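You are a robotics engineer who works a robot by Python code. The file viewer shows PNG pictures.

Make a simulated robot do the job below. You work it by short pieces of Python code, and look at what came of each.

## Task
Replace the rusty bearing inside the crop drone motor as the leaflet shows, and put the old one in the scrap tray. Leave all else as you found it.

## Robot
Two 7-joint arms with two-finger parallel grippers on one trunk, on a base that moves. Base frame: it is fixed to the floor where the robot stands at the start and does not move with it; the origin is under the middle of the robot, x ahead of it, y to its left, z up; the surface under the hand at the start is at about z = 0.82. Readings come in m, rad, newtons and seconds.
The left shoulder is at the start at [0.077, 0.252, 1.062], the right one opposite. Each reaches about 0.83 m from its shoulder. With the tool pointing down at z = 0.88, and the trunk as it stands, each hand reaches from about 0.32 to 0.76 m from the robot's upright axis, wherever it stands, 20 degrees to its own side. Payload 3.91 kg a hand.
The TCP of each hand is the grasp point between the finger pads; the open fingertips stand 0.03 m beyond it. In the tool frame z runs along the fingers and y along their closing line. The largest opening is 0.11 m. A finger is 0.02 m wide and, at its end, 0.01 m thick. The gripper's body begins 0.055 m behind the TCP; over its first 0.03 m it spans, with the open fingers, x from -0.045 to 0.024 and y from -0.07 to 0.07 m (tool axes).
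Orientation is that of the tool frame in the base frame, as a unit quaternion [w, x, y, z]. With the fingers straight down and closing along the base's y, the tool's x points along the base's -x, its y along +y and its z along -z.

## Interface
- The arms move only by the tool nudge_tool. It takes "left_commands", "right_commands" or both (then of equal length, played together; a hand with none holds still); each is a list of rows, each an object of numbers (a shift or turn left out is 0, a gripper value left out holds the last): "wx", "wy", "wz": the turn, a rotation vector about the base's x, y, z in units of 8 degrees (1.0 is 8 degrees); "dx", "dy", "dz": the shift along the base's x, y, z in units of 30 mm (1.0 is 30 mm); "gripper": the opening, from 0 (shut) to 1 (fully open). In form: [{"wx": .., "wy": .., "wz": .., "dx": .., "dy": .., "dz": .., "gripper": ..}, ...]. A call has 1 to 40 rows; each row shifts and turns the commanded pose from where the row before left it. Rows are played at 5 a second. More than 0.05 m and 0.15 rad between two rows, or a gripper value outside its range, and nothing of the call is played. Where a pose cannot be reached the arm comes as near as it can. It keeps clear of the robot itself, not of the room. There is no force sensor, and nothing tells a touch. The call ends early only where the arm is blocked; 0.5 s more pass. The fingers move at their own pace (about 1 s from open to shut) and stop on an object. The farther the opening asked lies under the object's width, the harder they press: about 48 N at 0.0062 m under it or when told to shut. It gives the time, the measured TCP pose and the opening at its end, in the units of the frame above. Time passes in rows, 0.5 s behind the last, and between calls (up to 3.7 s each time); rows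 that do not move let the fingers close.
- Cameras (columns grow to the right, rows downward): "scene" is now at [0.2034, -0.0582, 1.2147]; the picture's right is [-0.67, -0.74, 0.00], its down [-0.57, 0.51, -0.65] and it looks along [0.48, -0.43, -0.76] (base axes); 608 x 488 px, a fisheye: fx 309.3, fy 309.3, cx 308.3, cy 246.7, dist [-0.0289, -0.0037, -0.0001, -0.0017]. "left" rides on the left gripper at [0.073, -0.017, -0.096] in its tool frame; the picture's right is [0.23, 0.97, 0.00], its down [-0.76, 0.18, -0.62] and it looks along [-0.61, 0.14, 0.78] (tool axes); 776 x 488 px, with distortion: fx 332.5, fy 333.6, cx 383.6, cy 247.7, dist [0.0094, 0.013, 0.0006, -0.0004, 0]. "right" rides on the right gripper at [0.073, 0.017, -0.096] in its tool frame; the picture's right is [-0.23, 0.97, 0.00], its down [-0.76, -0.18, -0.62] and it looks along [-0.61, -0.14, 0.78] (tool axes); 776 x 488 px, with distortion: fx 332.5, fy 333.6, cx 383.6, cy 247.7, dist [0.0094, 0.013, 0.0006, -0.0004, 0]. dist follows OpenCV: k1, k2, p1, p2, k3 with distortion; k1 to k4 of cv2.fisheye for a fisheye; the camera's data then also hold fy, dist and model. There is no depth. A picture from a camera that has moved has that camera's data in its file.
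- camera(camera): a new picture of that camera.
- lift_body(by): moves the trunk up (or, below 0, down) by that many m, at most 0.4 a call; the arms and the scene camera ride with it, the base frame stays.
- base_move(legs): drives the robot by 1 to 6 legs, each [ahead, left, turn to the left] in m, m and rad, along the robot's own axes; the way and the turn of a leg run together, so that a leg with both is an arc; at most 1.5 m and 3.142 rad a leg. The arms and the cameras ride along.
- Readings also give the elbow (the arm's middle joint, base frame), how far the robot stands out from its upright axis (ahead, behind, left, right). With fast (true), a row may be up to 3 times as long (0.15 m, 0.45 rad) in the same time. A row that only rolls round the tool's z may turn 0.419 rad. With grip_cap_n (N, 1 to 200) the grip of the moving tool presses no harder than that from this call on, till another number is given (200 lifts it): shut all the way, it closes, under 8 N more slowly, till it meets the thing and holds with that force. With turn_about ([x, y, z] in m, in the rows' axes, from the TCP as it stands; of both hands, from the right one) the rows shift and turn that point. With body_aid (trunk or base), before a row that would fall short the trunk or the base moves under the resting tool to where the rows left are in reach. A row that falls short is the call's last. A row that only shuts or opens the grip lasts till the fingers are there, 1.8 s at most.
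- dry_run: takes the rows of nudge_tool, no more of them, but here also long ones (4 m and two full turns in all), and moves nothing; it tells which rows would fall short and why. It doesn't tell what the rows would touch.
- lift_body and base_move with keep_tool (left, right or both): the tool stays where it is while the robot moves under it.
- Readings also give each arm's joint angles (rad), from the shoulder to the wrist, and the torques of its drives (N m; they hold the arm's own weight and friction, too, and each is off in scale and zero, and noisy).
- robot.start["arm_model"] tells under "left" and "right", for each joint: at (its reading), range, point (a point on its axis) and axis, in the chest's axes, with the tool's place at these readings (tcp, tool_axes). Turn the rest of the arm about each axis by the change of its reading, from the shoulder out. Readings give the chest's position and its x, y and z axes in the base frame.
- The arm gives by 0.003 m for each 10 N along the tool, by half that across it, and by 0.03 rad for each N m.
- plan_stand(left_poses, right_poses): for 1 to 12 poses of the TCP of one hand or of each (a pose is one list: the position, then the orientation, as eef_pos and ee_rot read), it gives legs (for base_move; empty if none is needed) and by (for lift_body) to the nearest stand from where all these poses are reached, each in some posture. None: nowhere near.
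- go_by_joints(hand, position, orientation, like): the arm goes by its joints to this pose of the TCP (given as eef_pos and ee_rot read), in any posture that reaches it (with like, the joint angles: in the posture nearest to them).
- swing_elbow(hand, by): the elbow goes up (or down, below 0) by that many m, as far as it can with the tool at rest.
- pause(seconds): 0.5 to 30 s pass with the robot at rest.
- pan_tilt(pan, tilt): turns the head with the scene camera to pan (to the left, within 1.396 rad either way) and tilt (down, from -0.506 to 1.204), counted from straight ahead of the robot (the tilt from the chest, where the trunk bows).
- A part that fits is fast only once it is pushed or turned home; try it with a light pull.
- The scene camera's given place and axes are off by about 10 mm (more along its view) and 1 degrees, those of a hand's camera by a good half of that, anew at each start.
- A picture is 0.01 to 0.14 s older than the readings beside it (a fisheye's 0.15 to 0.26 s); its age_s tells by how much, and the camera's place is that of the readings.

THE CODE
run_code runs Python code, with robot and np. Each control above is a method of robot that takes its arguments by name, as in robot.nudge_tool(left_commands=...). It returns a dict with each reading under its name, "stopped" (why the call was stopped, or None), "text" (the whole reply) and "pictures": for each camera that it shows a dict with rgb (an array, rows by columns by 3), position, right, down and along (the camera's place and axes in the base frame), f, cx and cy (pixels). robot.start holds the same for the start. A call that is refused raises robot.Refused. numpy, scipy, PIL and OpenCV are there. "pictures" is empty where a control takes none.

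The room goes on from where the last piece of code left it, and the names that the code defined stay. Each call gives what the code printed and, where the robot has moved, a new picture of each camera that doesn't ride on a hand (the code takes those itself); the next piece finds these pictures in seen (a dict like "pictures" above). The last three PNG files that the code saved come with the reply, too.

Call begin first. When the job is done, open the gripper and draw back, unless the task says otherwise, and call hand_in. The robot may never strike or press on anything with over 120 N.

Request:
begin()

```text
The code runs in /workdir/runs/start0.
time: 0.0
left_eef_pos: [0.4619, -0.0302, 1.0543]
left_ee_rot: [0.001, -0.001, 1.0, 0.0]
left_width: 0.11
left_joint angles: [2.295, 0.073, -1.21, 1.489, 1.712, -1.951, 1.473]
left_joint torques: [17.48, 1.65, 6.66, -0.05, -0.06, -0.26, 0.11]
left_elbow: [0.4058, 0.25, 1.1275]
right_eef_pos: [0.4194, -0.4425, 1.0568]
right_ee_rot: [0.0, 0.0, 1.0, 0.0]
right_width: 0.11
right_joint angles: [0.387, 2.025, 0.414, 1.85, 2.059, -1.639, 0.431]
right_joint torques: [8.78, 12.86, 6.71, -3.04, 0.04, 0.12, 0.0]
right_elbow: [0.1344, -0.5462, 1.2128]
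trunk travel left (down, up): [-0.325, 0.189]
robot x, y, heading: [0.0013, 0.0002, 0.005]
stands out: [0.512, 0.311, 0.319, 0.623]
chest position: [0.0602, -0.0001, 1.073]
chest axes: [[0.8457, 0.0, -0.5337], [0.0, 1.0, 0.0], [0.5337, 0.0, 0.8457]]
head pan, tilt: [-0.733, 0.869]
at 0 s; pictures: scene
```

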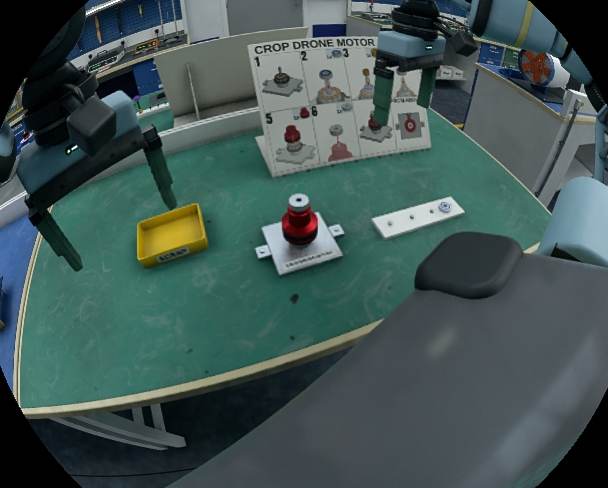

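```python
from PIL import Image
import json
print({k:v for k,v in robot.start.items() if k not in('pictures','text')})
def save(p,name,scale=1,crop=None):
    im=Image.fromarray(p['rgb'])
    if crop: im=im.crop(crop)
    if scale!=1: im=im.resize((int(im.width*scale),int(im.height*scale)),Image.LANCZOS)
    im.save(name)
P={}
for c in ['scene','left','right']:
    r=robot.camera(camera=c); p=r['pictures'][c]; P[c]=p
    print({k:v for k,v in p.items() if k!='rgb'})
save(P['scene'],'s.png',4,(230,20,480,290))
save(P['left'],'l.png');save(P['right'],'r.png')
```

```text
{'stopped': None, 'time': 0.0, 'left_eef_pos': [0.4619, -0.0302, 1.0543], 'left_ee_rot': [0.001, -0.001, 1.0, 0.0], 'left_width': 0.11, 'left_joint angles': [2.295, 0.073, -1.21, 1.489, 1.712, -1.951, 1.473], 'left_joint torques': [17.48, 1.65, 6.66, -0.05, -0.06, -0.26, 0.11], 'left_elbow': [0.4058, 0.25, 1.1275], 'right_eef_pos': [0.4194, -0.4425, 1.0568], 'right_ee_rot': [0.0, 0.0, 1.0, 0.0], 'right_width': 0.11, 'right_joint angles': [0.387, 2.025, 0.414, 1.85, 2.059, -1.639, 0.431], 'right_joint torques': [8.78, 12.86, 6.71, -3.04, 0.04, 0.12, 0.0], 'right_elbow': [0.1344, -0.5462, 1.2128], 'trunk travel left (down, up)': [-0.325, 0.189], 'robot x, y, heading': [0.0013, 0.0002, 0.005], 'stands out': [0.512, 0.311, 0.319, 0.623], 'chest position': [0.0602, -0.0001, 1.073], 'chest axes': [[0.8457, 0.0, -0.5337], [0.0, 1.0, 0.0], [0.5337, 0.0, 0.8457]], 'head pan, tilt': [-0.733, 0.869], 'arm_model': {'left': {'at': [2.29528, 0.07383, -1.20969, 1.48894, 1.71199, -1.95163, 1.47323], 'range': [[-1.15192, 2.96706], [-0.40143, 2.56563], [-2.56563, 2.56563], [0.03491, 2.51327], [-2.86234, 2.86234], [-2.00713, 2.00713], [-3.00197, 3.00197]], 'point': [[0.02, 0.182, 0.0], [0.02, 0.252, 0.0], [0.0946, 0.2594, 0.066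], [0.2631, 0.2485, 0.2293], [0.274, 0.1622, 0.284], [0.2487, -0.0308, 0.3599], [0.2781, -0.0308, 0.3134]], 'axis': [[0.0, -1.0, 0.0], [-0.6628, 0.0, 0.7488], [-0.7468, -0.0737, -0.661], [0.6395, -0.3523, -0.6833], [0.1208, 0.9238, -0.3633], [-0.8417, -0.0987, -0.5309], [-0.5335, 0.0, 0.8458]], 'slides': [False, False, False, False, False, False, False], 'tcp': [0.3501, -0.0308, 0.1992], 'tool_axes': [[-0.8458, -0.0013, -0.5335], [-0.0011, 1.0, -0.0007], [0.5335, 0.0, -0.8458]]}, 'right': {'at': [0.38729, 2.02406, 0.41277, 1.8497, 2.05896, -1.63904, 0.4304], 'range': [[-1.15192, 2.96706], [-0.40143, 2.56563], [-2.56563, 2.56563], [0.03491, 2.51327], [-2.86234, 2.86234], [-2.00713, 2.00713], [-3.00197, 3.00197]], 'point': [[0.02, -0.182, 0.0], [0.02, -0.252, 0.0], [0.0035, -0.3418, 0.0405], [-0.0137, -0.5459, 0.1553], [0.0592, -0.5295, 0.2259], [0.2117, -0.4425, 0.3391], [0.2411, -0.4425, 0.2927]], 'axis': [[0.0, -1.0, 0.0], [-0.926, 0.0, -0.3776], [-0.1653, -0.8991, 0.4054], [-0.6825, 0.401, 0.6111], [0.73, 0.4163, 0.542], [0.3528, -0.9088, 0.2229], [0.5343, 0.0001, -0.8453]], 'slides': [False, False, False, False, False, False, False], 'tcp': [0.3132, -0.4425, 0.1785], 'tool_axes': [[-0.8453, -0.0001, -0.5343], [-0.0001, 1.0, 0.0001], [0.5343, 0.0001, -0.8453]]}}}
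{'position': array([ 0.2034, -0.0582,  1.2147]), 'right': array([-0.6687, -0.7435,  0.    ]), 'down': array([-0.5677,  0.5106, -0.6457]), 'along': array([ 0.4801, -0.4318, -0.7636]), 'f': 309.3, 'cx': 308.3, 'cy': 246.7, 'fy': 309.3, 'dist': array([-0.0289, -0.0037, -0.0001, -0.0017]), 'model': 'fisheye', 'age_s': 0.17}
{'position': array([ 0.3895, -0.0464,  1.1489]), 'right': array([-0.2286,  0.9736,  0.0019]), 'down': array([0.7611, 0.1775, 0.6239]), 'along': array([ 0.607 ,  0.1439, -0.7816]), 'f': 332.5, 'cx': 383.6, 'cy': 247.7, 'fy': 333.6, 'dist': array([ 0.0094,  0.013 ,  0.0006, -0.0004,  0.    ]), 'model': 'radial', 'age_s': 0.098}
{'position': array([ 0.3469, -0.4248,  1.1519]), 'right': array([ 0.2266,  0.974 , -0.0014]), 'down': array([ 0.7624, -0.1766,  0.6225]), 'along': array([ 0.606 , -0.1422, -0.7826]), 'f': 332.5, 'cx': 383.6, 'cy': 247.7, 'fy': 333.6, 'dist': array([ 0.0094,  0.013 ,  0.0006, -0.0004,  0.    ]), 'model': 'radial', 'age_s': 0.084}
at 0 s; pictures: s.png, l.png, r.png
```

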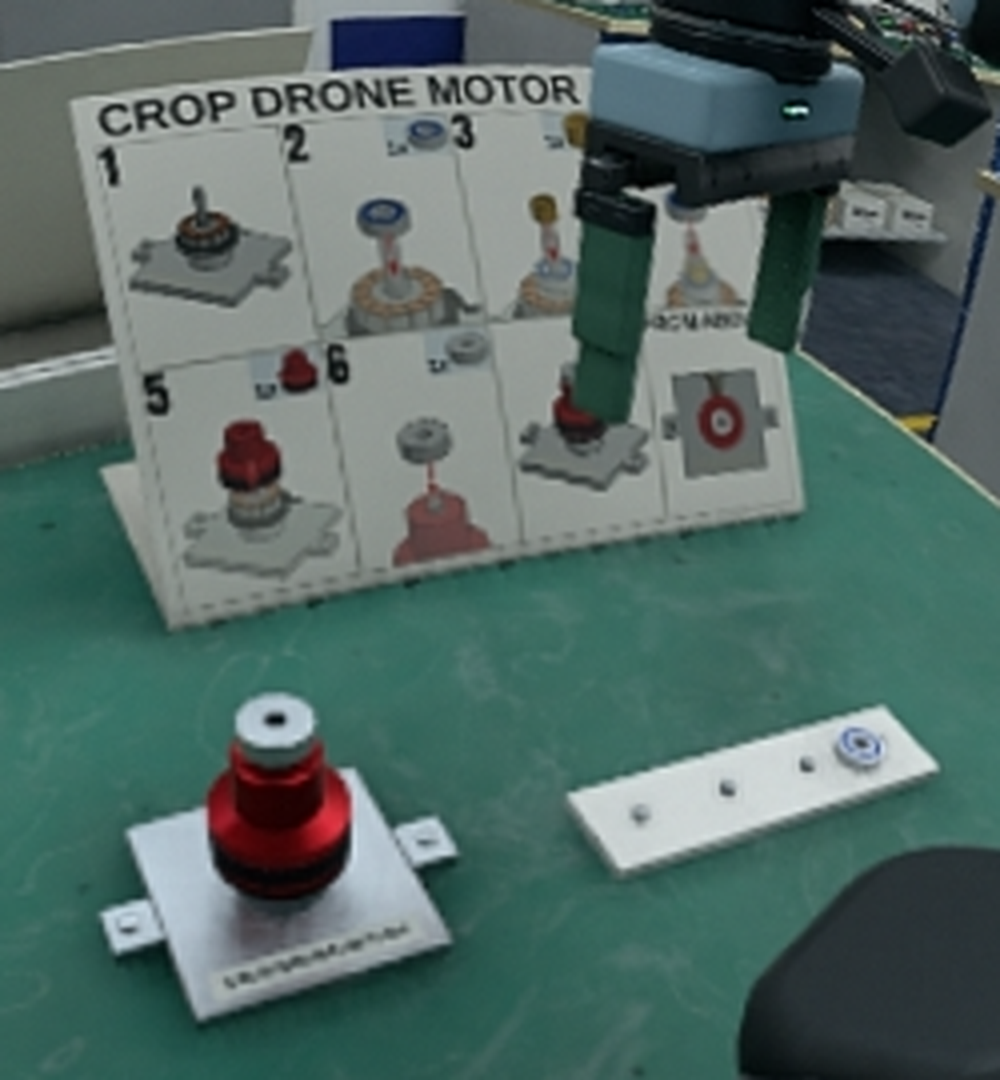

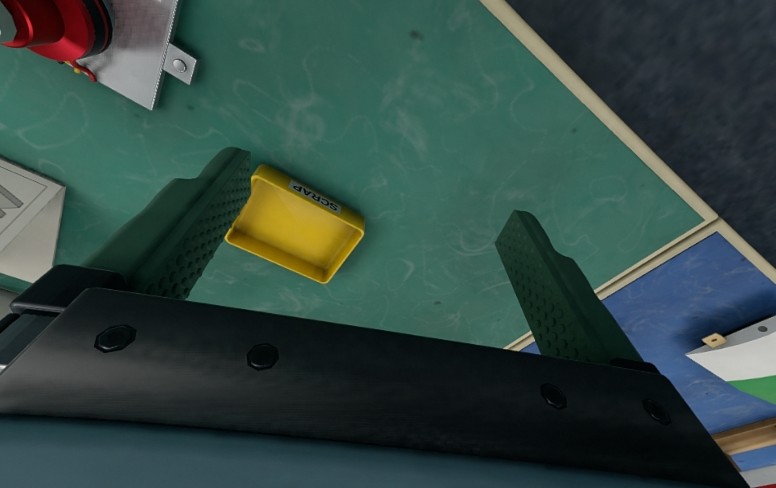

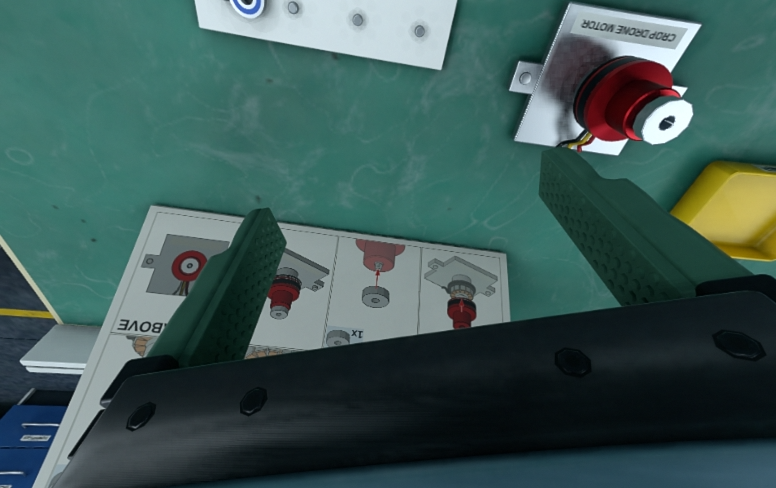

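```python
import cv2
from scipy.spatial.transform import Rotation as Rot
def KD(p):
    return np.array([[p['f'],0,p['cx']],[0,p['fy'],p['cy']],[0,0,1.]]),np.array(p['dist'],float)
def RC(p): return np.array([p['right'],p['down'],p['along']]).T
def ray(p,uv):
    K,D=KD(p); a=np.array(uv,float).reshape(-1,1,2)
    n=(cv2.fisheye.undistortPoints(a,K,D) if p['model']=='fisheye' else cv2.undistortPoints(a,K,D)).reshape(-1,2)
    d=np.c_[n,np.ones(len(n))]@RC(p).T
    d/=np.linalg.norm(d,axis=1)[:,None]
    return d if np.ndim(uv)>1 else d[0]
def onz(p,uv,z):
    d=ray(p,uv); o=np.array(p['position'])
    return o+d*((z-o[2])/d[...,2])[...,None] if d.ndim>1 else o+d*(z-o[2])/d[2]
def proj(p,X):
    K,D=KD(p); Xc=(np.array(X,float).reshape(-1,3)-p['position'])@RC(p)
    if p['model']=='fisheye': uv=cv2.fisheye.projectPoints(Xc.reshape(-1,1,3),np.zeros(3),np.zeros(3),K,D)[0]
    else: uv=cv2.projectPoints(Xc,np.zeros(3),np.zeros(3),K,D)[0]
    uv=uv.reshape(-1,2)
    return uv if np.ndim(X)>1 else uv[0]
def tri(obs):
    A=np.zeros((3,3));b=np.zeros(3)
    for p,uv in obs:
        d=ray(p,uv);M=np.eye(3)-np.outer(d,d);A+=M;b+=M@p['position']
    X=np.linalg.solve(A,b)
    return X,[np.round(proj(p,X)-uv,1) for p,uv in obs]
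np.set_printoptions(precision=4,suppress=True)
s=P['scene']
for n,uv in dict(tray=(172,238),plateFL=(279,275),plateFR=(342,256),plateBL=(262,228),strip1=(390,224),strip2=(412,217),strip3=(432,211),bear=(445,207),leafL=(273,177),leafR=(431,148),edge1=(22,412),edge2=(380,325)).items():
    print(n,onz(s,uv,0.82))
print(tri([(s,(299,200)),(P['right'],(667,123))]))
print(tri([(s,(390,224)),(P['right'],(420,31))]))
print(tri([(s,(273,177)),(P['right'],(507,254))]))
print(tri([(s,(431,148)),(P['right'],(151,206))]))
```

```text
tray [ 0.6357 -0.1082  0.82  ]
plateFL [ 0.4391 -0.2087  0.82  ]
plateFR [ 0.3998 -0.3091  0.82  ]
plateBL [ 0.539  -0.2493  0.82  ]
strip1 [ 0.3919 -0.4294  0.82  ]
strip2 [ 0.3743 -0.4785  0.82  ]
strip3 [ 0.356 -0.527  0.82 ]
bear [ 0.3431 -0.5618  0.82  ]
leafL [ 0.646  -0.3554  0.82  ]
leafR [ 0.4886 -0.75    0.82  ]
edge1 [0.5042 0.3361 0.82  ]
edge2 [ 0.2743 -0.2596  0.82  ]
(array([ 0.456 , -0.2657,  0.932 ]), [array([-1.2, -1.3]), array([-1.4, -3.7])])
(array([ 0.3812, -0.4051,  0.8455]), [array([-0.8, -0.4]), array([-0.9, -2. ])])
(array([ 0.6251, -0.3394,  0.8427]), [array([-0.9, -1.2]), array([-0.9, -2.5])])
(array([ 0.4743, -0.7132,  0.8409]), [array([-0.3, -0.1]), array([-0.7, -0.5])])
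at 0 s; pictures: none, as the robot has not moved
```

```python
R0=np.diag([-1.,1,-1])
def Rz(a): return Rot.from_euler('z',a,degrees=True).as_matrix()
def Ry(a): return Rot.from_euler('y',a,degrees=True).as_matrix()
def Rx(a): return Rot.from_euler('x',a,degrees=True).as_matrix()
def Rd(yaw,tilt=0): return Rz(yaw)@Ry(-tilt)@R0   # tilt>0: fingers point forward
def q2R(q): return Rot.from_quat([q[1],q[2],q[3],q[0]]).as_matrix()
def R2q(R):
    q=Rot.from_matrix(R).as_quat(); return [float(q[3]),float(q[0]),float(q[1]),float(q[2])]
ST={}
def upd(r):
    for k,v in r.items():
        if k not in('pictures','text'): ST[k]=v
    return r
upd(robot.start)
def pose(h): return np.array(ST[h+'_eef_pos']),q2R(ST[h+'_ee_rot'])
def mkrows(dp,dw,n,g=None):
    rows=[]
    for i in range(n):
        a=dp/n/0.03; w=dw/n/np.radians(8)
        row=dict(dx=float(a[0]),dy=float(a[1]),dz=float(a[2]),wx=float(w[0]),wy=float(w[1]),wz=float(w[2]))
        if g is not None: row['gripper']=float(g)
        rows.append(row)
    return rows
def rel(h,dp=(0,0,0),dw=(0,0,0),g=None,step=0.025,astep=0.1,dry=False,**kw):
    dp=np.array(dp,float);dw=np.array(dw,float)
    n=int(max(1,np.ceil(np.linalg.norm(dp)/step-1e-6),np.ceil(np.linalg.norm(dw)/astep-1e-6)))
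    rows=mkrows(dp,dw,n,g)
    if dry: 
        r=robot.dry_run(**{h+'_commands':rows[:40]}); print(r['text']); return r
    for i in range(0,n,40):
        r=upd(robot.nudge_tool(**{h+'_commands':rows[i:i+40]},**kw))
        if r['stopped']: print('STOPPED',r['stopped']); break
    return r
def goto(h,p=None,R=None,**kw):
    p0,Rc=pose(h)
    dp=np.zeros(3) if p is None else np.array(p)-p0
    dw=np.zeros(3) if R is None else Rot.from_matrix(R@Rc.T).as_rotvec()
    return rel(h,dp,dw,**kw)
def show(h):
    p,R=pose(h); z=R[:,2]
    print(h,'t',ST['time'],'p',p,'z',z,'yaw',round(np.degrees(np.arctan2(-R[0,1],R[1,1])),2),'w',ST[h+'_width'],'q',ST[h+'_joint angles'],'tau',ST[h+'_joint torques'])
def cam(c):
    r=upd(robot.camera(camera=c)); p=dict(r['pictures'][c])
    if c!='scene': p['tcp']=pose(c)
    return p
r=goto('right',[0.40,-0.50,1.10],Rd(-21,45),dry=True)
```

```text
every row is in reach
at 0 s; pictures: scene
```

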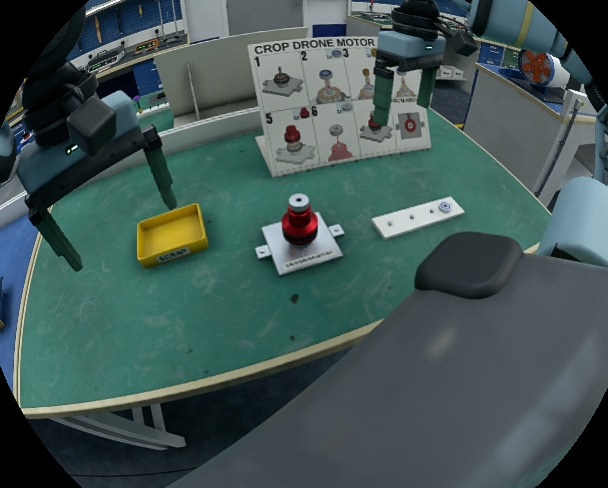

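```python
r=goto('right',[0.42,-0.49,1.08],Rd(-21,42)); show('right')
p=cam('right'); P['leaf1']=p
Image.fromarray(p['rgb']).rotate(180).resize((1552,976),Image.LANCZOS).save('r.png')
```

```text
right t 2.2 p [ 0.419  -0.4906  1.0799] z [ 0.6261 -0.2374 -0.7427] yaw -20.93 w 0.11 q [0.873, 1.33, 0.449, 2.231, 1.208, -1.866, 0.777] tau [6.68, 14.4, 4.85, 0.01, -0.45, 0.64, 0.04]
at 2 s; pictures: scene, r.png
```

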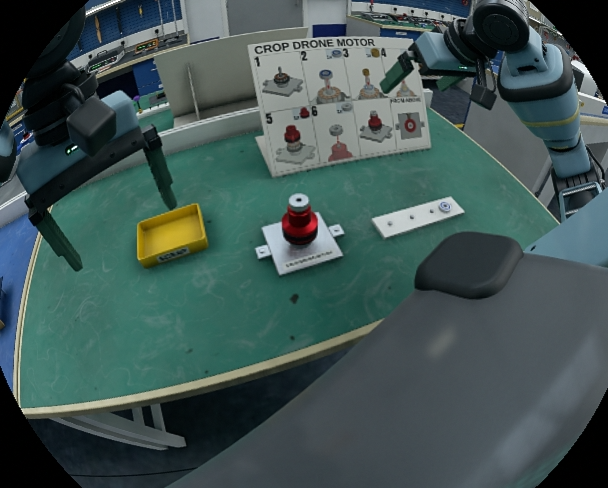

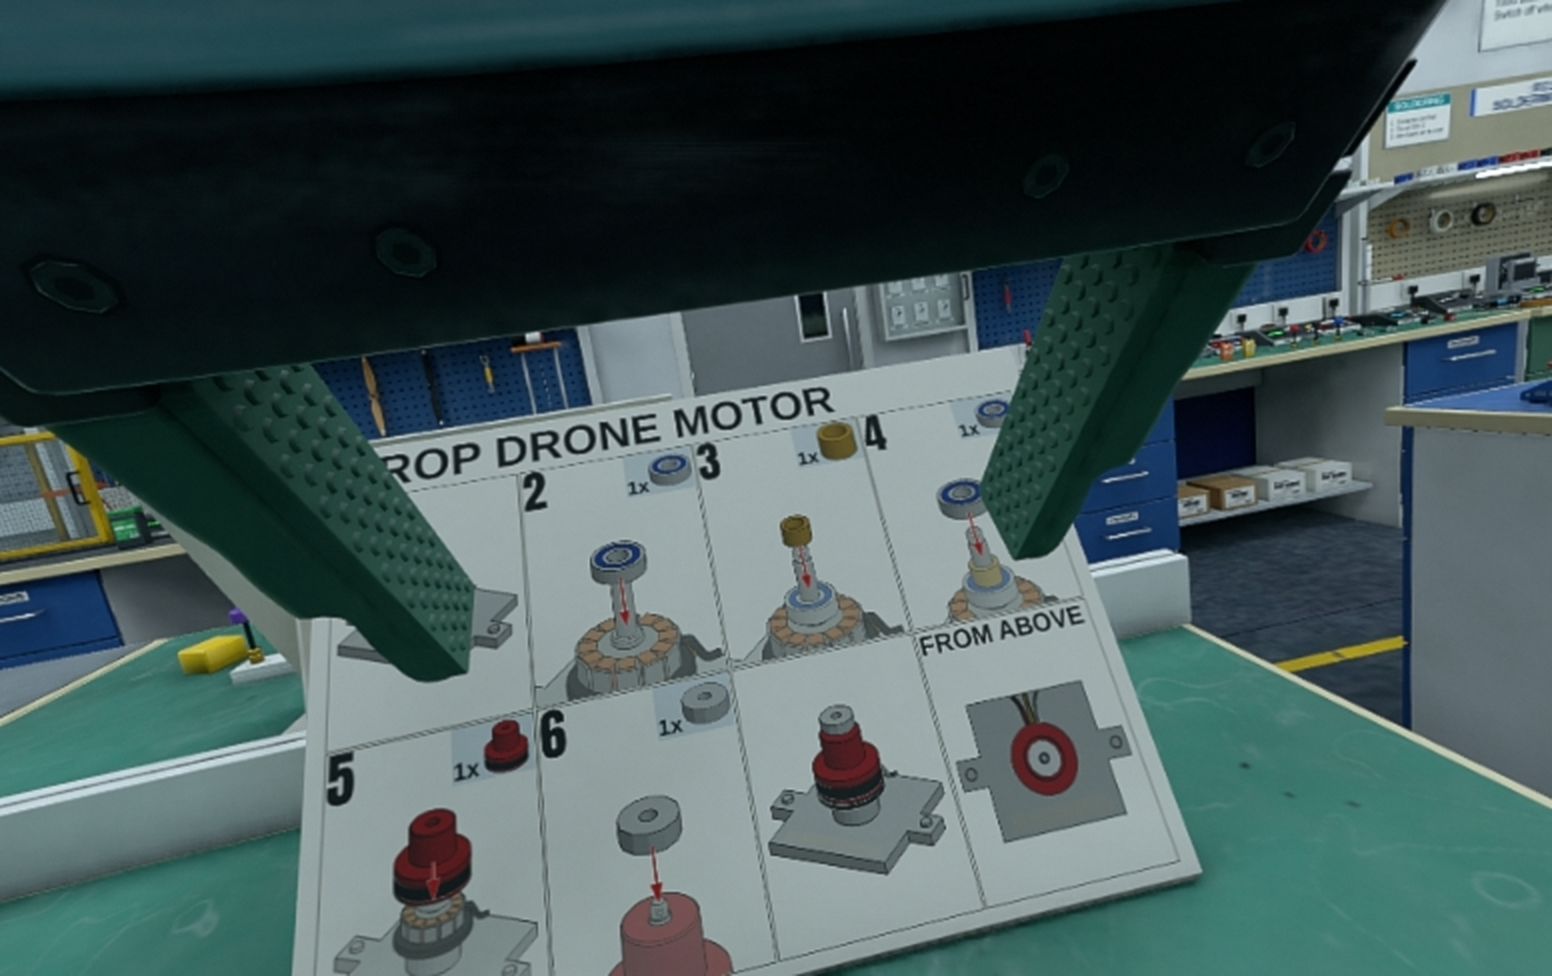

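```python
print(tri([(P['leaf1'],(776-1028/2,488-345/2)),(P['scene'],(419,41))]))
r=goto('right',[0.49,-0.475,1.01],Rd(-21,52)); show('right')
p=cam('right'); P['leaf2']=p
Image.fromarray(p['rgb']).rotate(180).crop((100,170,700,488)).resize((1800,954),Image.LANCZOS).save('r.png')
```

```text
(array([ 0.5837, -0.7555,  1.0904]), [array([-0.8,  1.4]), array([-0.4,  0.5])])
right t 3.7 p [ 0.4914 -0.4763  1.0091] z [ 0.7323 -0.284  -0.6189] yaw -21.24 w 0.11 q [0.789, 1.306, 0.159, 2.251, 0.846, -1.513, 0.904] tau [7.4, 12.64, 6.46, 0.99, -0.49, 0.61, -0.02]
at 4 s; pictures: scene, r.png
```

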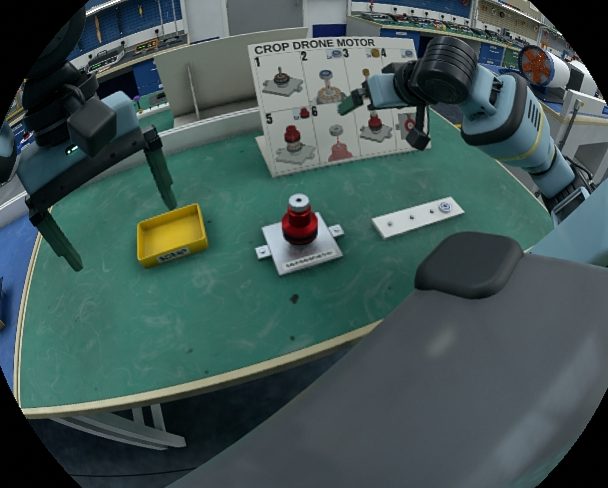

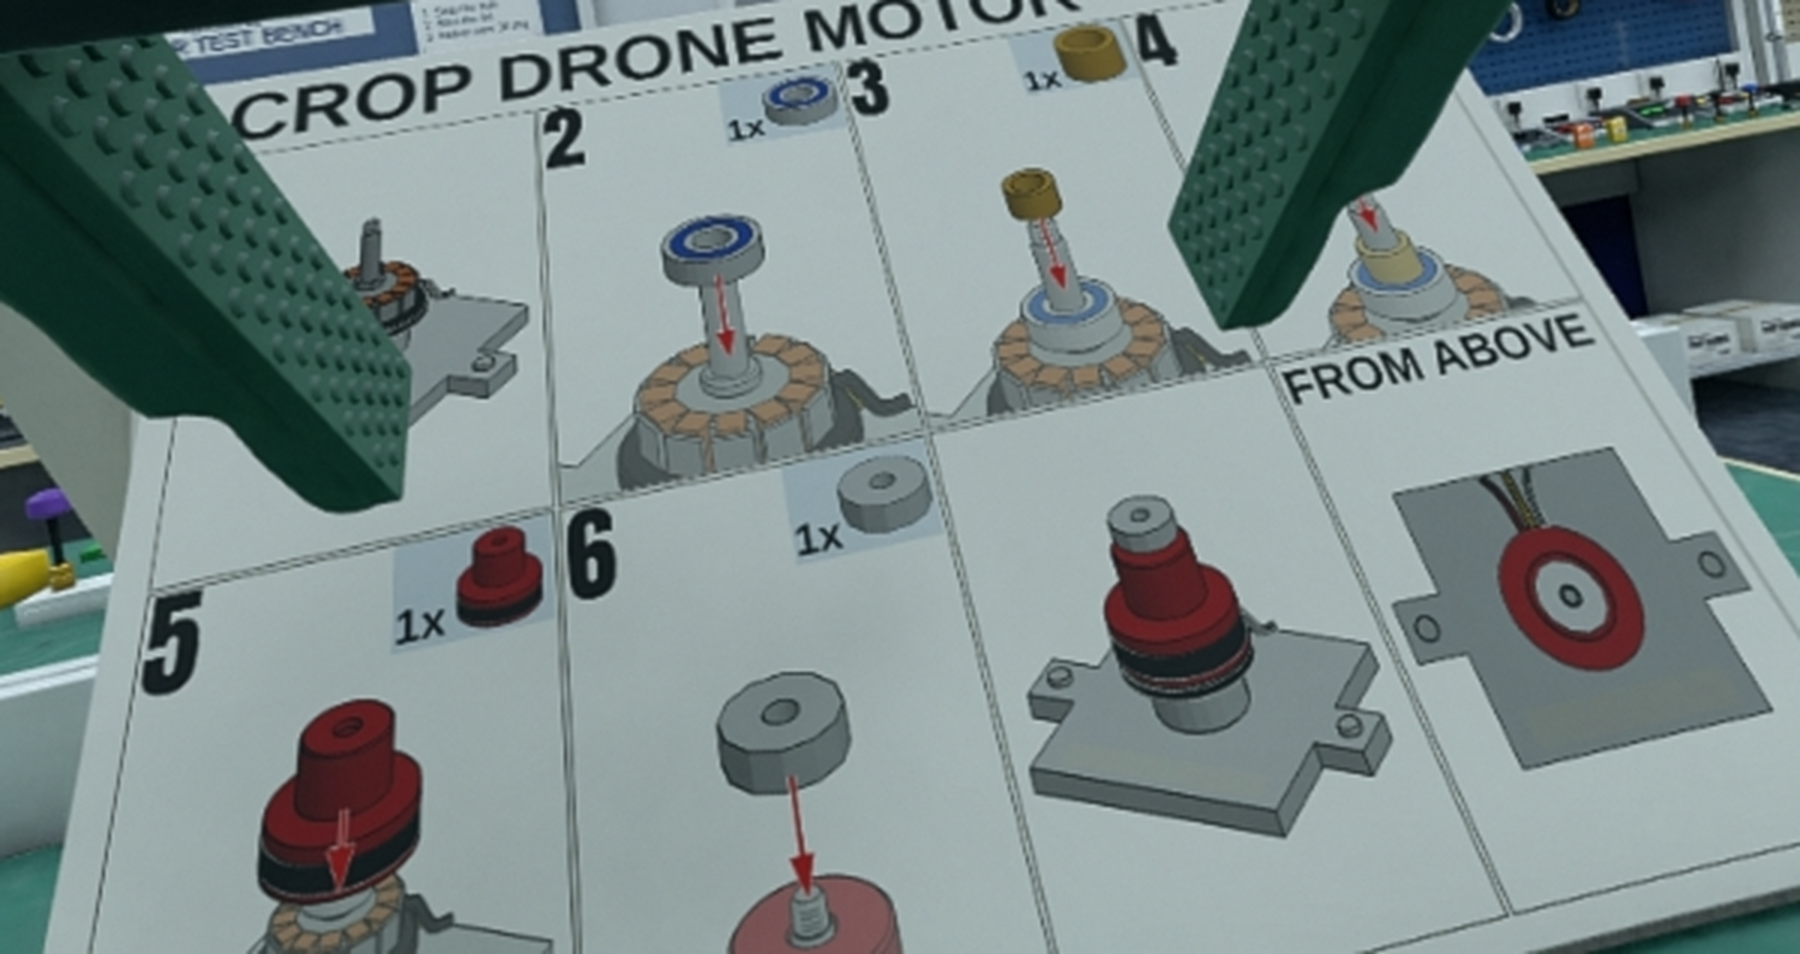

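```python
goto('right',[0.42,-0.46,1.05],Rd(-21,20))
goto('right',[0.40,-0.48,0.97],Rd(-21,0)); show('right')
p=cam('right'); P['strip1']=p; save(p,'a.png',2)
goto('right',[0.42,-0.40,1.03],Rd(-21,0))
goto('right',[0.47,-0.275,1.03],Rd(-21,0)); show('right')
p=cam('right'); P['mot1']=p; save(p,'b.png',2)
```

```text
right t 6.6 p [ 0.3993 -0.4815  0.9705] z [-0.0039  0.0007 -1.    ] yaw -20.85 w 0.11 q [1.302, 1.464, -0.396, 1.96, 1.634, -1.929, 0.824] tau [7.78, 11.11, 6.78, 0.43, 0.17, 0.15, 0.01]
right t 9.6 p [ 0.4692 -0.2771  1.0292] z [ 0.0016 -0.0023 -1.    ] yaw -20.98 w 0.11 q [2.039, 0.894, -1.042, 1.909, 1.689, -2.03, 1.396] tau [14.02, 0.66, 6.99, 0.48, 0.02, 0.21, -0.03]
at 10 s; pictures: scene, a.png, b.png
```

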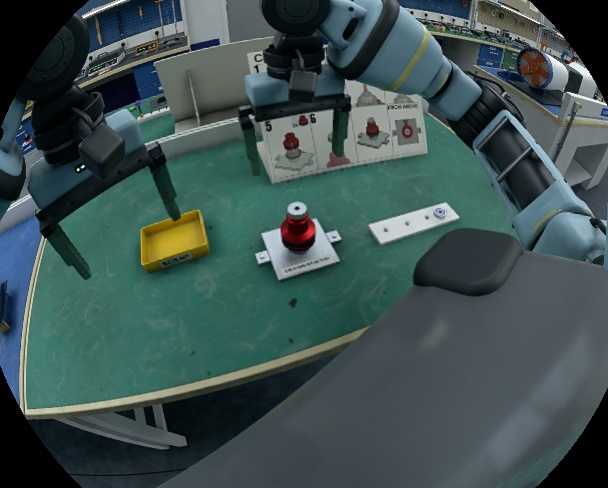

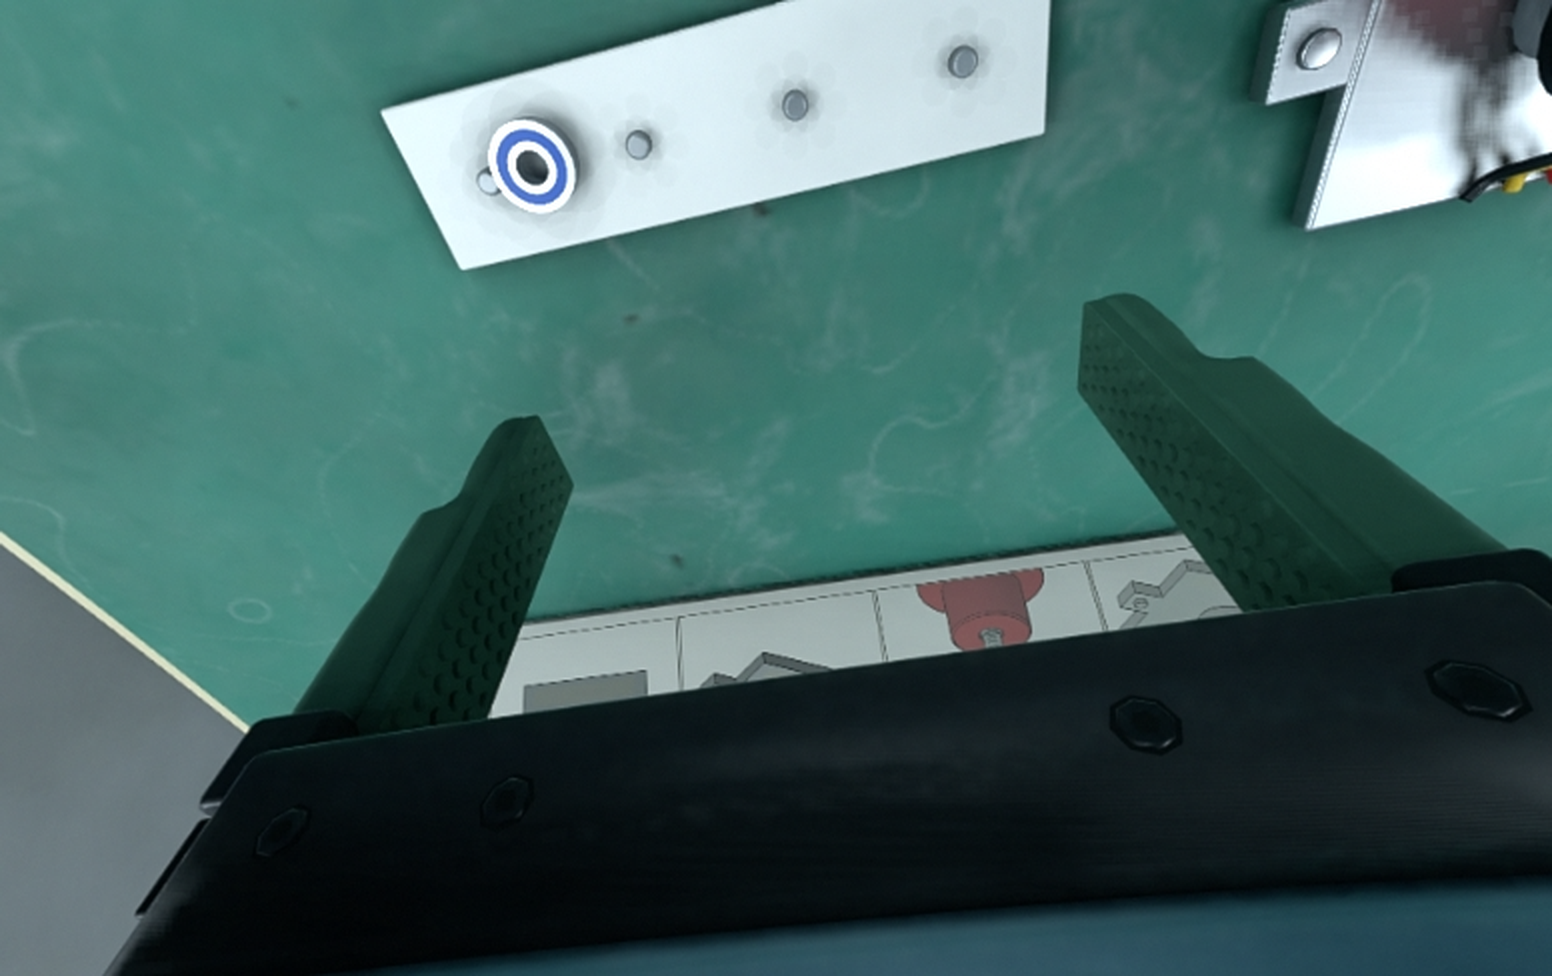

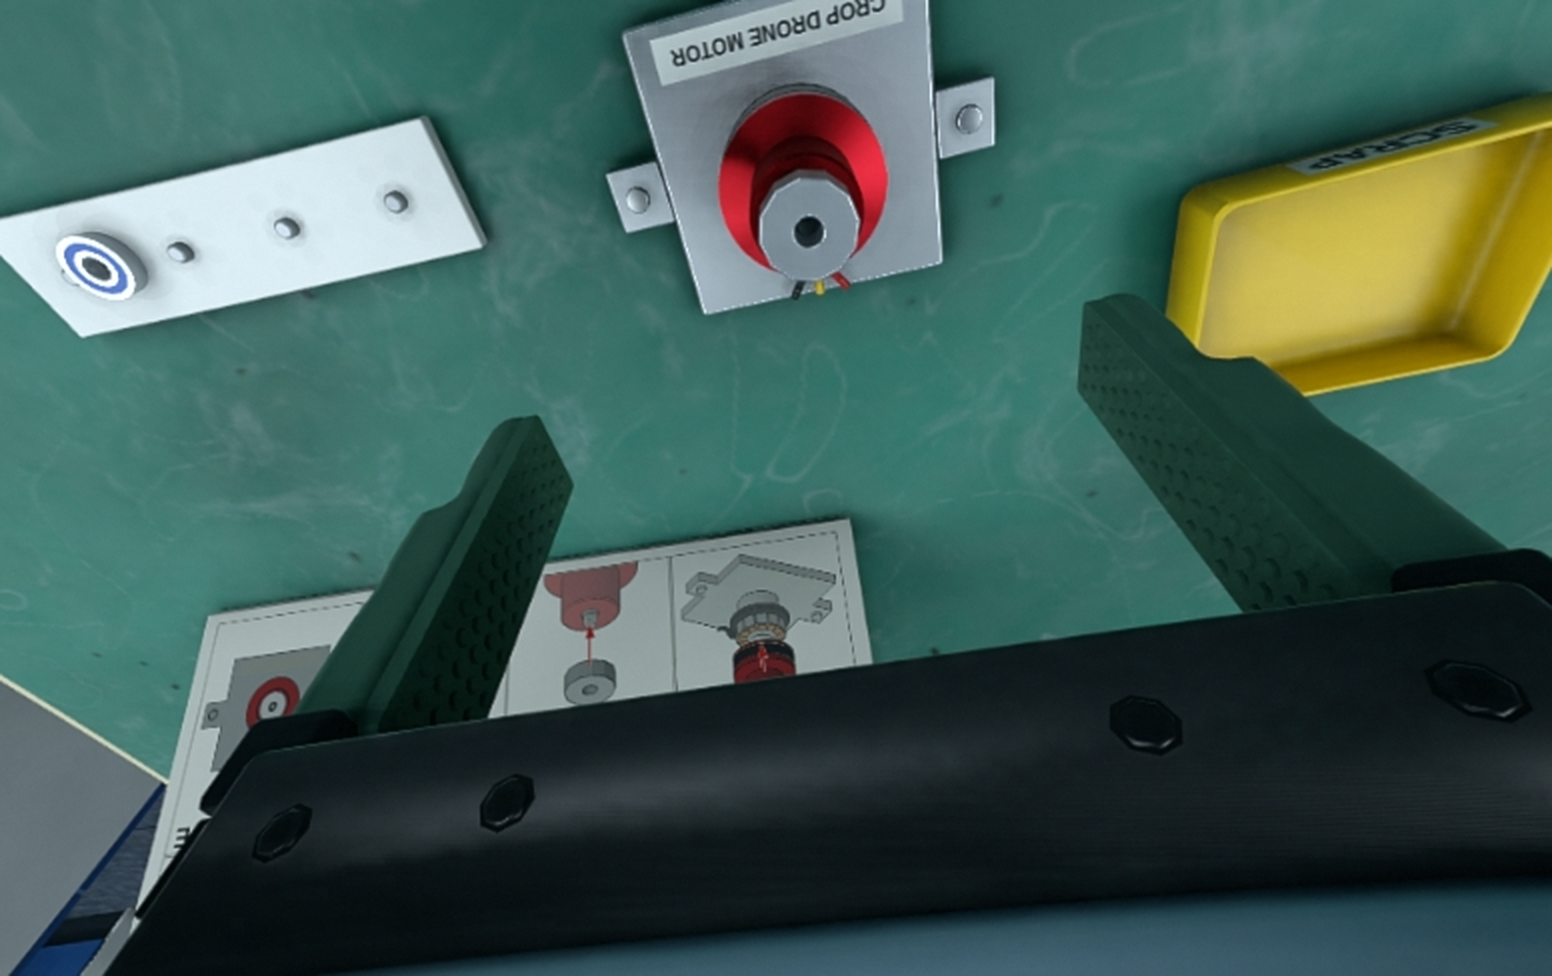

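```python
print(ST['chest position'],ST['trunk travel left (down, up)'])
V=[P['strip1'],P['mot1']]
views=[([0.44,-0.33,1.01],-21,10),([0.41,-0.36,1.0],15,10),([0.38,-0.40,0.99],45,0),([0.39,-0.44,0.97],5,0),([0.36,-0.52,0.93],-21,0),([0.37,-0.50,0.94],-55,0),([0.38,-0.48,0.95],-85,10),([0.42,-0.38,1.0],-60,5)]
for pp,y,t in views:
    r=goto('right',pp,Rd(y,t)); robot.pause(seconds=0.5); p=cam('right'); show('right'); V.append(p)
def sheet(ps,name,cols=2,scale=1):
    ims=[Image.fromarray(p['rgb'] if isinstance(p,dict) else p) for p in ps]
    w,h=ims[0].size; w=int(w*scale);h=int(h*scale)
    S=Image.new('RGB',(w*cols,h*((len(ims)+cols-1)//cols)))
    for i,im in enumerate(ims): S.paste(im.resize((w,h),Image.LANCZOS),((i%cols)*w,(i//cols)*h))
    S.save(name)
sheet(V[2:6],'a.png');sheet(V[6:10],'b.png')
```

```text
[0.0556, -0.0004, 1.0909] [-0.346, 0.169]
right t 10.7 p [ 0.4406 -0.3295  1.0106] z [ 0.1636 -0.0567 -0.9849] yaw -21.01 w 0.11 q [2.187, 1.166, -1.223, 2.129, 1.639, -1.854, 1.321] tau [11.02, -0.88, 6.18, -0.99, 0.01, 0.06, -0.01]
right t 12.9 p [ 0.4091 -0.3596  1.0003] z [ 0.1711  0.0432 -0.9843] yaw 15.33 w 0.11 q [2.079, 1.361, -1.114, 2.204, 1.71, -1.759, 0.585] tau [8.74, 0.96, 6.22, -0.94, -0.04, 0.34, 0.06]
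right t 15.1 p [ 0.3803 -0.399   0.9897] z [-0.0008  0.0018 -1.    ] yaw 44.67 w 0.11 q [2.051, 1.426, -1.087, 2.154, 1.792, -1.911, -0.017] tau [8.76, 0.59, 6.34, -0.83, 0.06, 0.02, 0.04]
right t 17.3 p [ 0.3906 -0.4415  0.9692] z [-0.0022  0.0039 -1.    ] yaw 5.16 w 0.11 q [1.977, 1.491, -1.096, 2.068, 1.721, -1.857, 0.504] tau [7.61, 1.99, 6.6, -0.26, 0.05, 0.18, -0.01]
right t 19.3 p [ 0.3607 -0.5182  0.9301] z [-0.0004 -0.002  -1.    ] yaw -21.09 w 0.11 q [1.897, 1.707, -1.164, 2.012, 1.67, -1.714, 0.688] tau [4.61, 4.19, 6.88, -0.27, -0.07, 0.25, 0.01]
right t 21.4 p [ 0.3699 -0.5014  0.9403] z [-0.0063 -0.0035 -1.    ] yaw -54.92 w 0.11 q [1.874, 1.656, -1.101, 2.023, 1.681, -1.754, 1.34] tau [5.57, 4.64, 7.02, -0.03, 0.16, 0.1, -0.02]
right t 23.4 p [ 0.3798 -0.4792  0.9501] z [ 0.0175 -0.1726 -0.9848] yaw -84.95 w 0.11 q [1.864, 1.562, -1.042, 2.122, 1.543, -1.868, 2.016] tau [7.06, 3.91, 6.74, -0.69, -0.07, -0.01, -0.04]
right t 25.5 p [ 0.4199 -0.3801  1.0004] z [ 0.0478 -0.0808 -0.9956] yaw -60.21 w 0.11 q [1.995, 1.246, -0.983, 2.087, 1.669, -2.016, 1.878] tau [10.13, 1.93, 6.52, -0.68, -0.01, 0.19, -0.05]
at 26 s; pictures: scene, a.png, b.png
```

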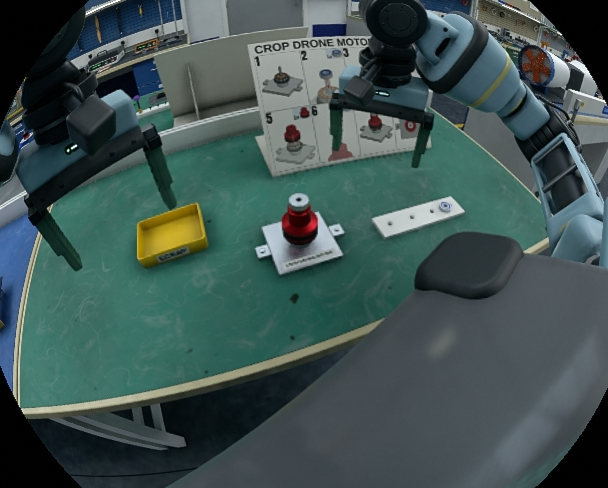

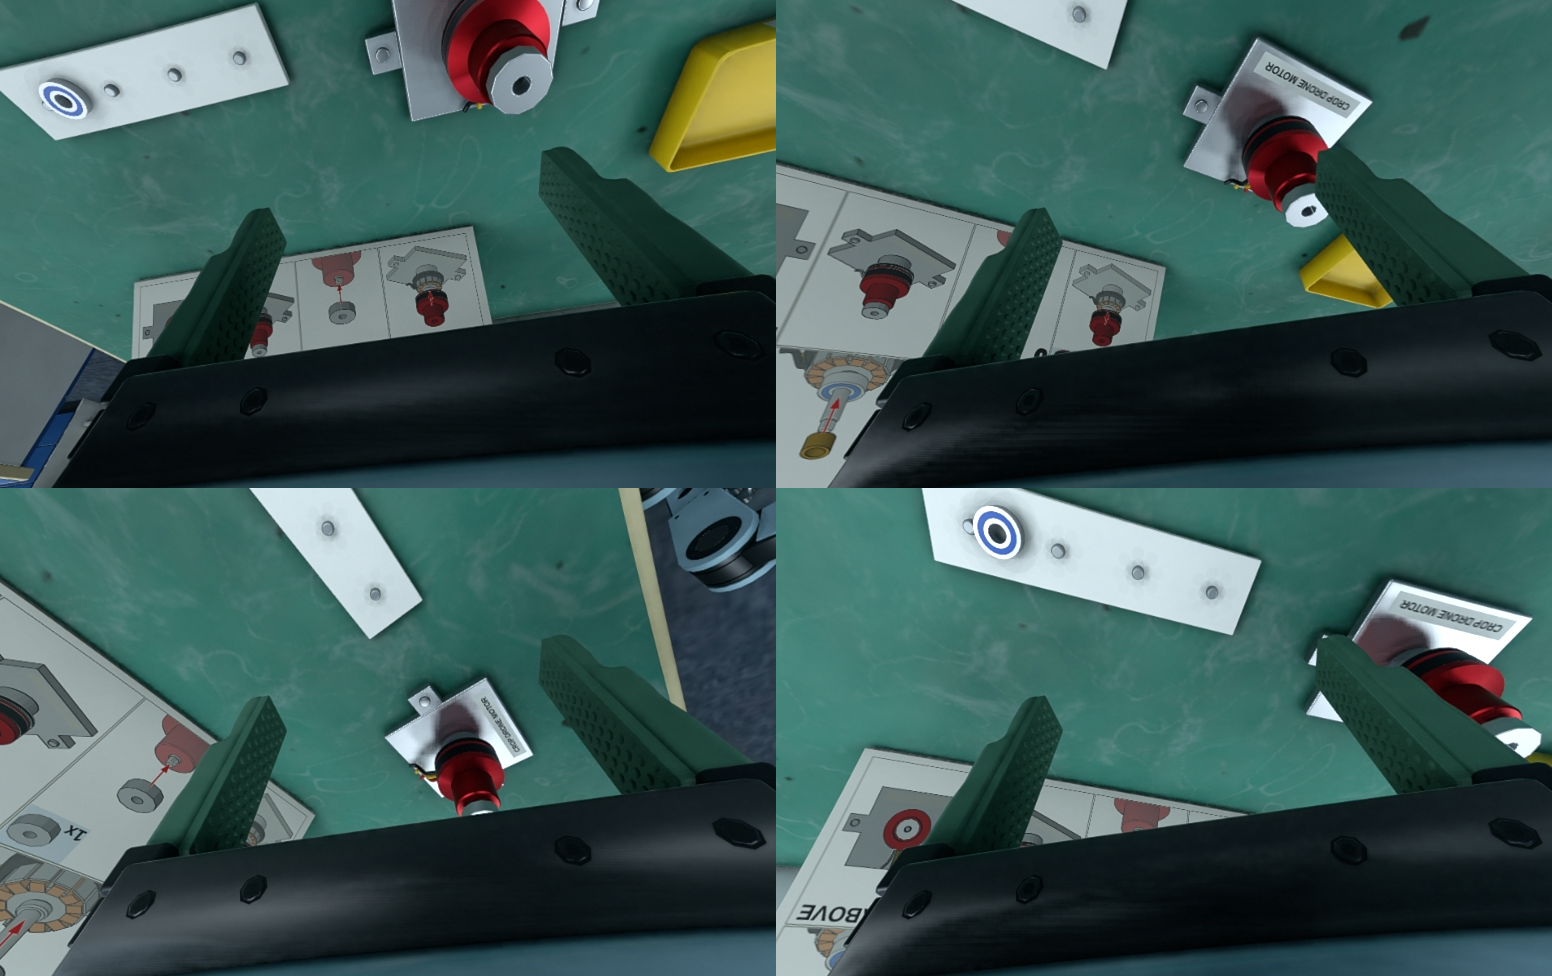

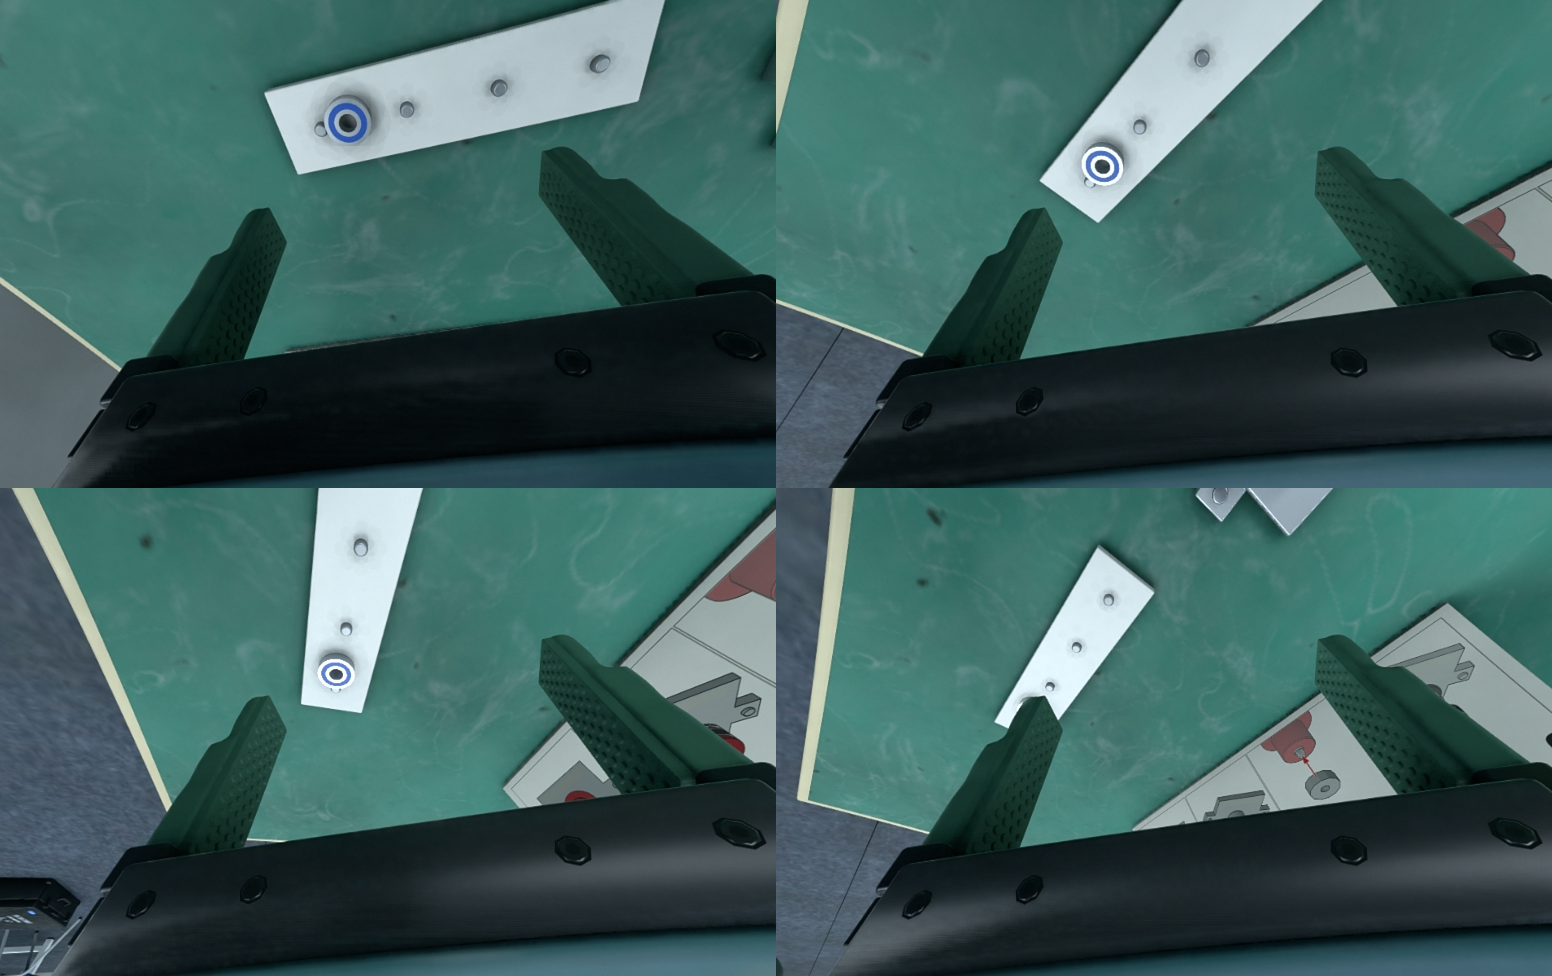

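```python
from scipy.optimize import least_squares
def handeye_nom(p):
    t,R=p['tcp']; return R.T@(p['position']-t), R.T@RC(p)
for p in V[:4]:
    a,b=handeye_nom(p); print(a,b.T.ravel())
HE={}
he=[handeye_nom(p) for p in V]
HE['right']=(np.mean([a for a,b in he],0),Rot.from_matrix(np.array([b for a,b in he])).mean().as_matrix())
HE0=dict(HE)
def withpose(p,t,R,he):
    q=dict(p); q['position']=t+R@he[0]; M=R@he[1]; q['right'],q['down'],q['along']=M[:,0],M[:,1],M[:,2]; return q
# gripper mask
mask=np.zeros((488,776),np.uint8); mask[:]=255
cv2.fillPoly(mask,[np.array([(0,488),(90,400),(120,350),(205,250),(245,200),(280,200),(295,245),(255,350),(605,298),(530,195),(535,140),(575,140),(640,170),(750,268),(776,268),(776,488)])],0)
def ortho(p,z,x0,x1,y0,y1,res,m=None):
    xs=np.arange(x0,x1,res);ys=np.arange(y0,y1,res)
    X,Y=np.meshgrid(xs,ys,indexing='ij'); W=np.c_[X.ravel(),Y.ravel(),np.full(X.size,z)]
    Xc=(W-p['position'])@RC(p)
    ok=(Xc[:,2]>0.02)&(np.hypot(Xc[:,0],Xc[:,1])<1.5*Xc[:,2])
    x=Xc[:,0]/np.maximum(Xc[:,2],1e-3);y=Xc[:,1]/np.maximum(Xc[:,2],1e-3);r2=x*x+y*y;k1,k2,p1,p2,k3=p['dist']
    f=1+k1*r2+k2*r2*r2
    u=(x*f+2*p1*x*y+p2*(r2+2*x*x))*p['f']+p['cx'];v=(y*f+p1*(r2+2*y*y)+2*p2*x*y)*p['fy']+p['cy']
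    u[~ok]=-10;v[~ok]=-10
    u=u.reshape(X.shape).astype(np.float32);v=v.reshape(X.shape).astype(np.float32)
    im=cv2.remap(p['rgb'],u,v,cv2.INTER_CUBIC)
    mm=cv2.remap(m if m is not None else np.full((488,776),255,np.uint8),u,v,cv2.INTER_NEAREST)
    return im,mm
B=(0.26,0.62,-0.75,-0.12);res=0.0007
O=[ortho(p,0.84,*B,res,mask) for p in V]
sheet([o[0]*(o[1][...,None]>0) for o in O[:6]],'a.png',2,0.9)
```

```text
[ 0.0747  0.0175 -0.094 ] [-0.2279  0.9737  0.0014 -0.7614 -0.1773 -0.6237 -0.607  -0.1432  0.7817]
[ 0.0732  0.0181 -0.0961] [-0.2272  0.9739  0.0003 -0.7629 -0.1778 -0.6215 -0.6052 -0.1414  0.7833]
[ 0.0729  0.0185 -0.0948] [-0.2268  0.9739  0.001  -0.7626 -0.177  -0.6221 -0.6057 -0.142   0.7829]
[ 0.0727  0.0162 -0.0937] [-0.2281  0.9736 -0.0008 -0.7618 -0.179  -0.6227 -0.6064 -0.1414  0.7826]
at 26 s; pictures: a.png
```

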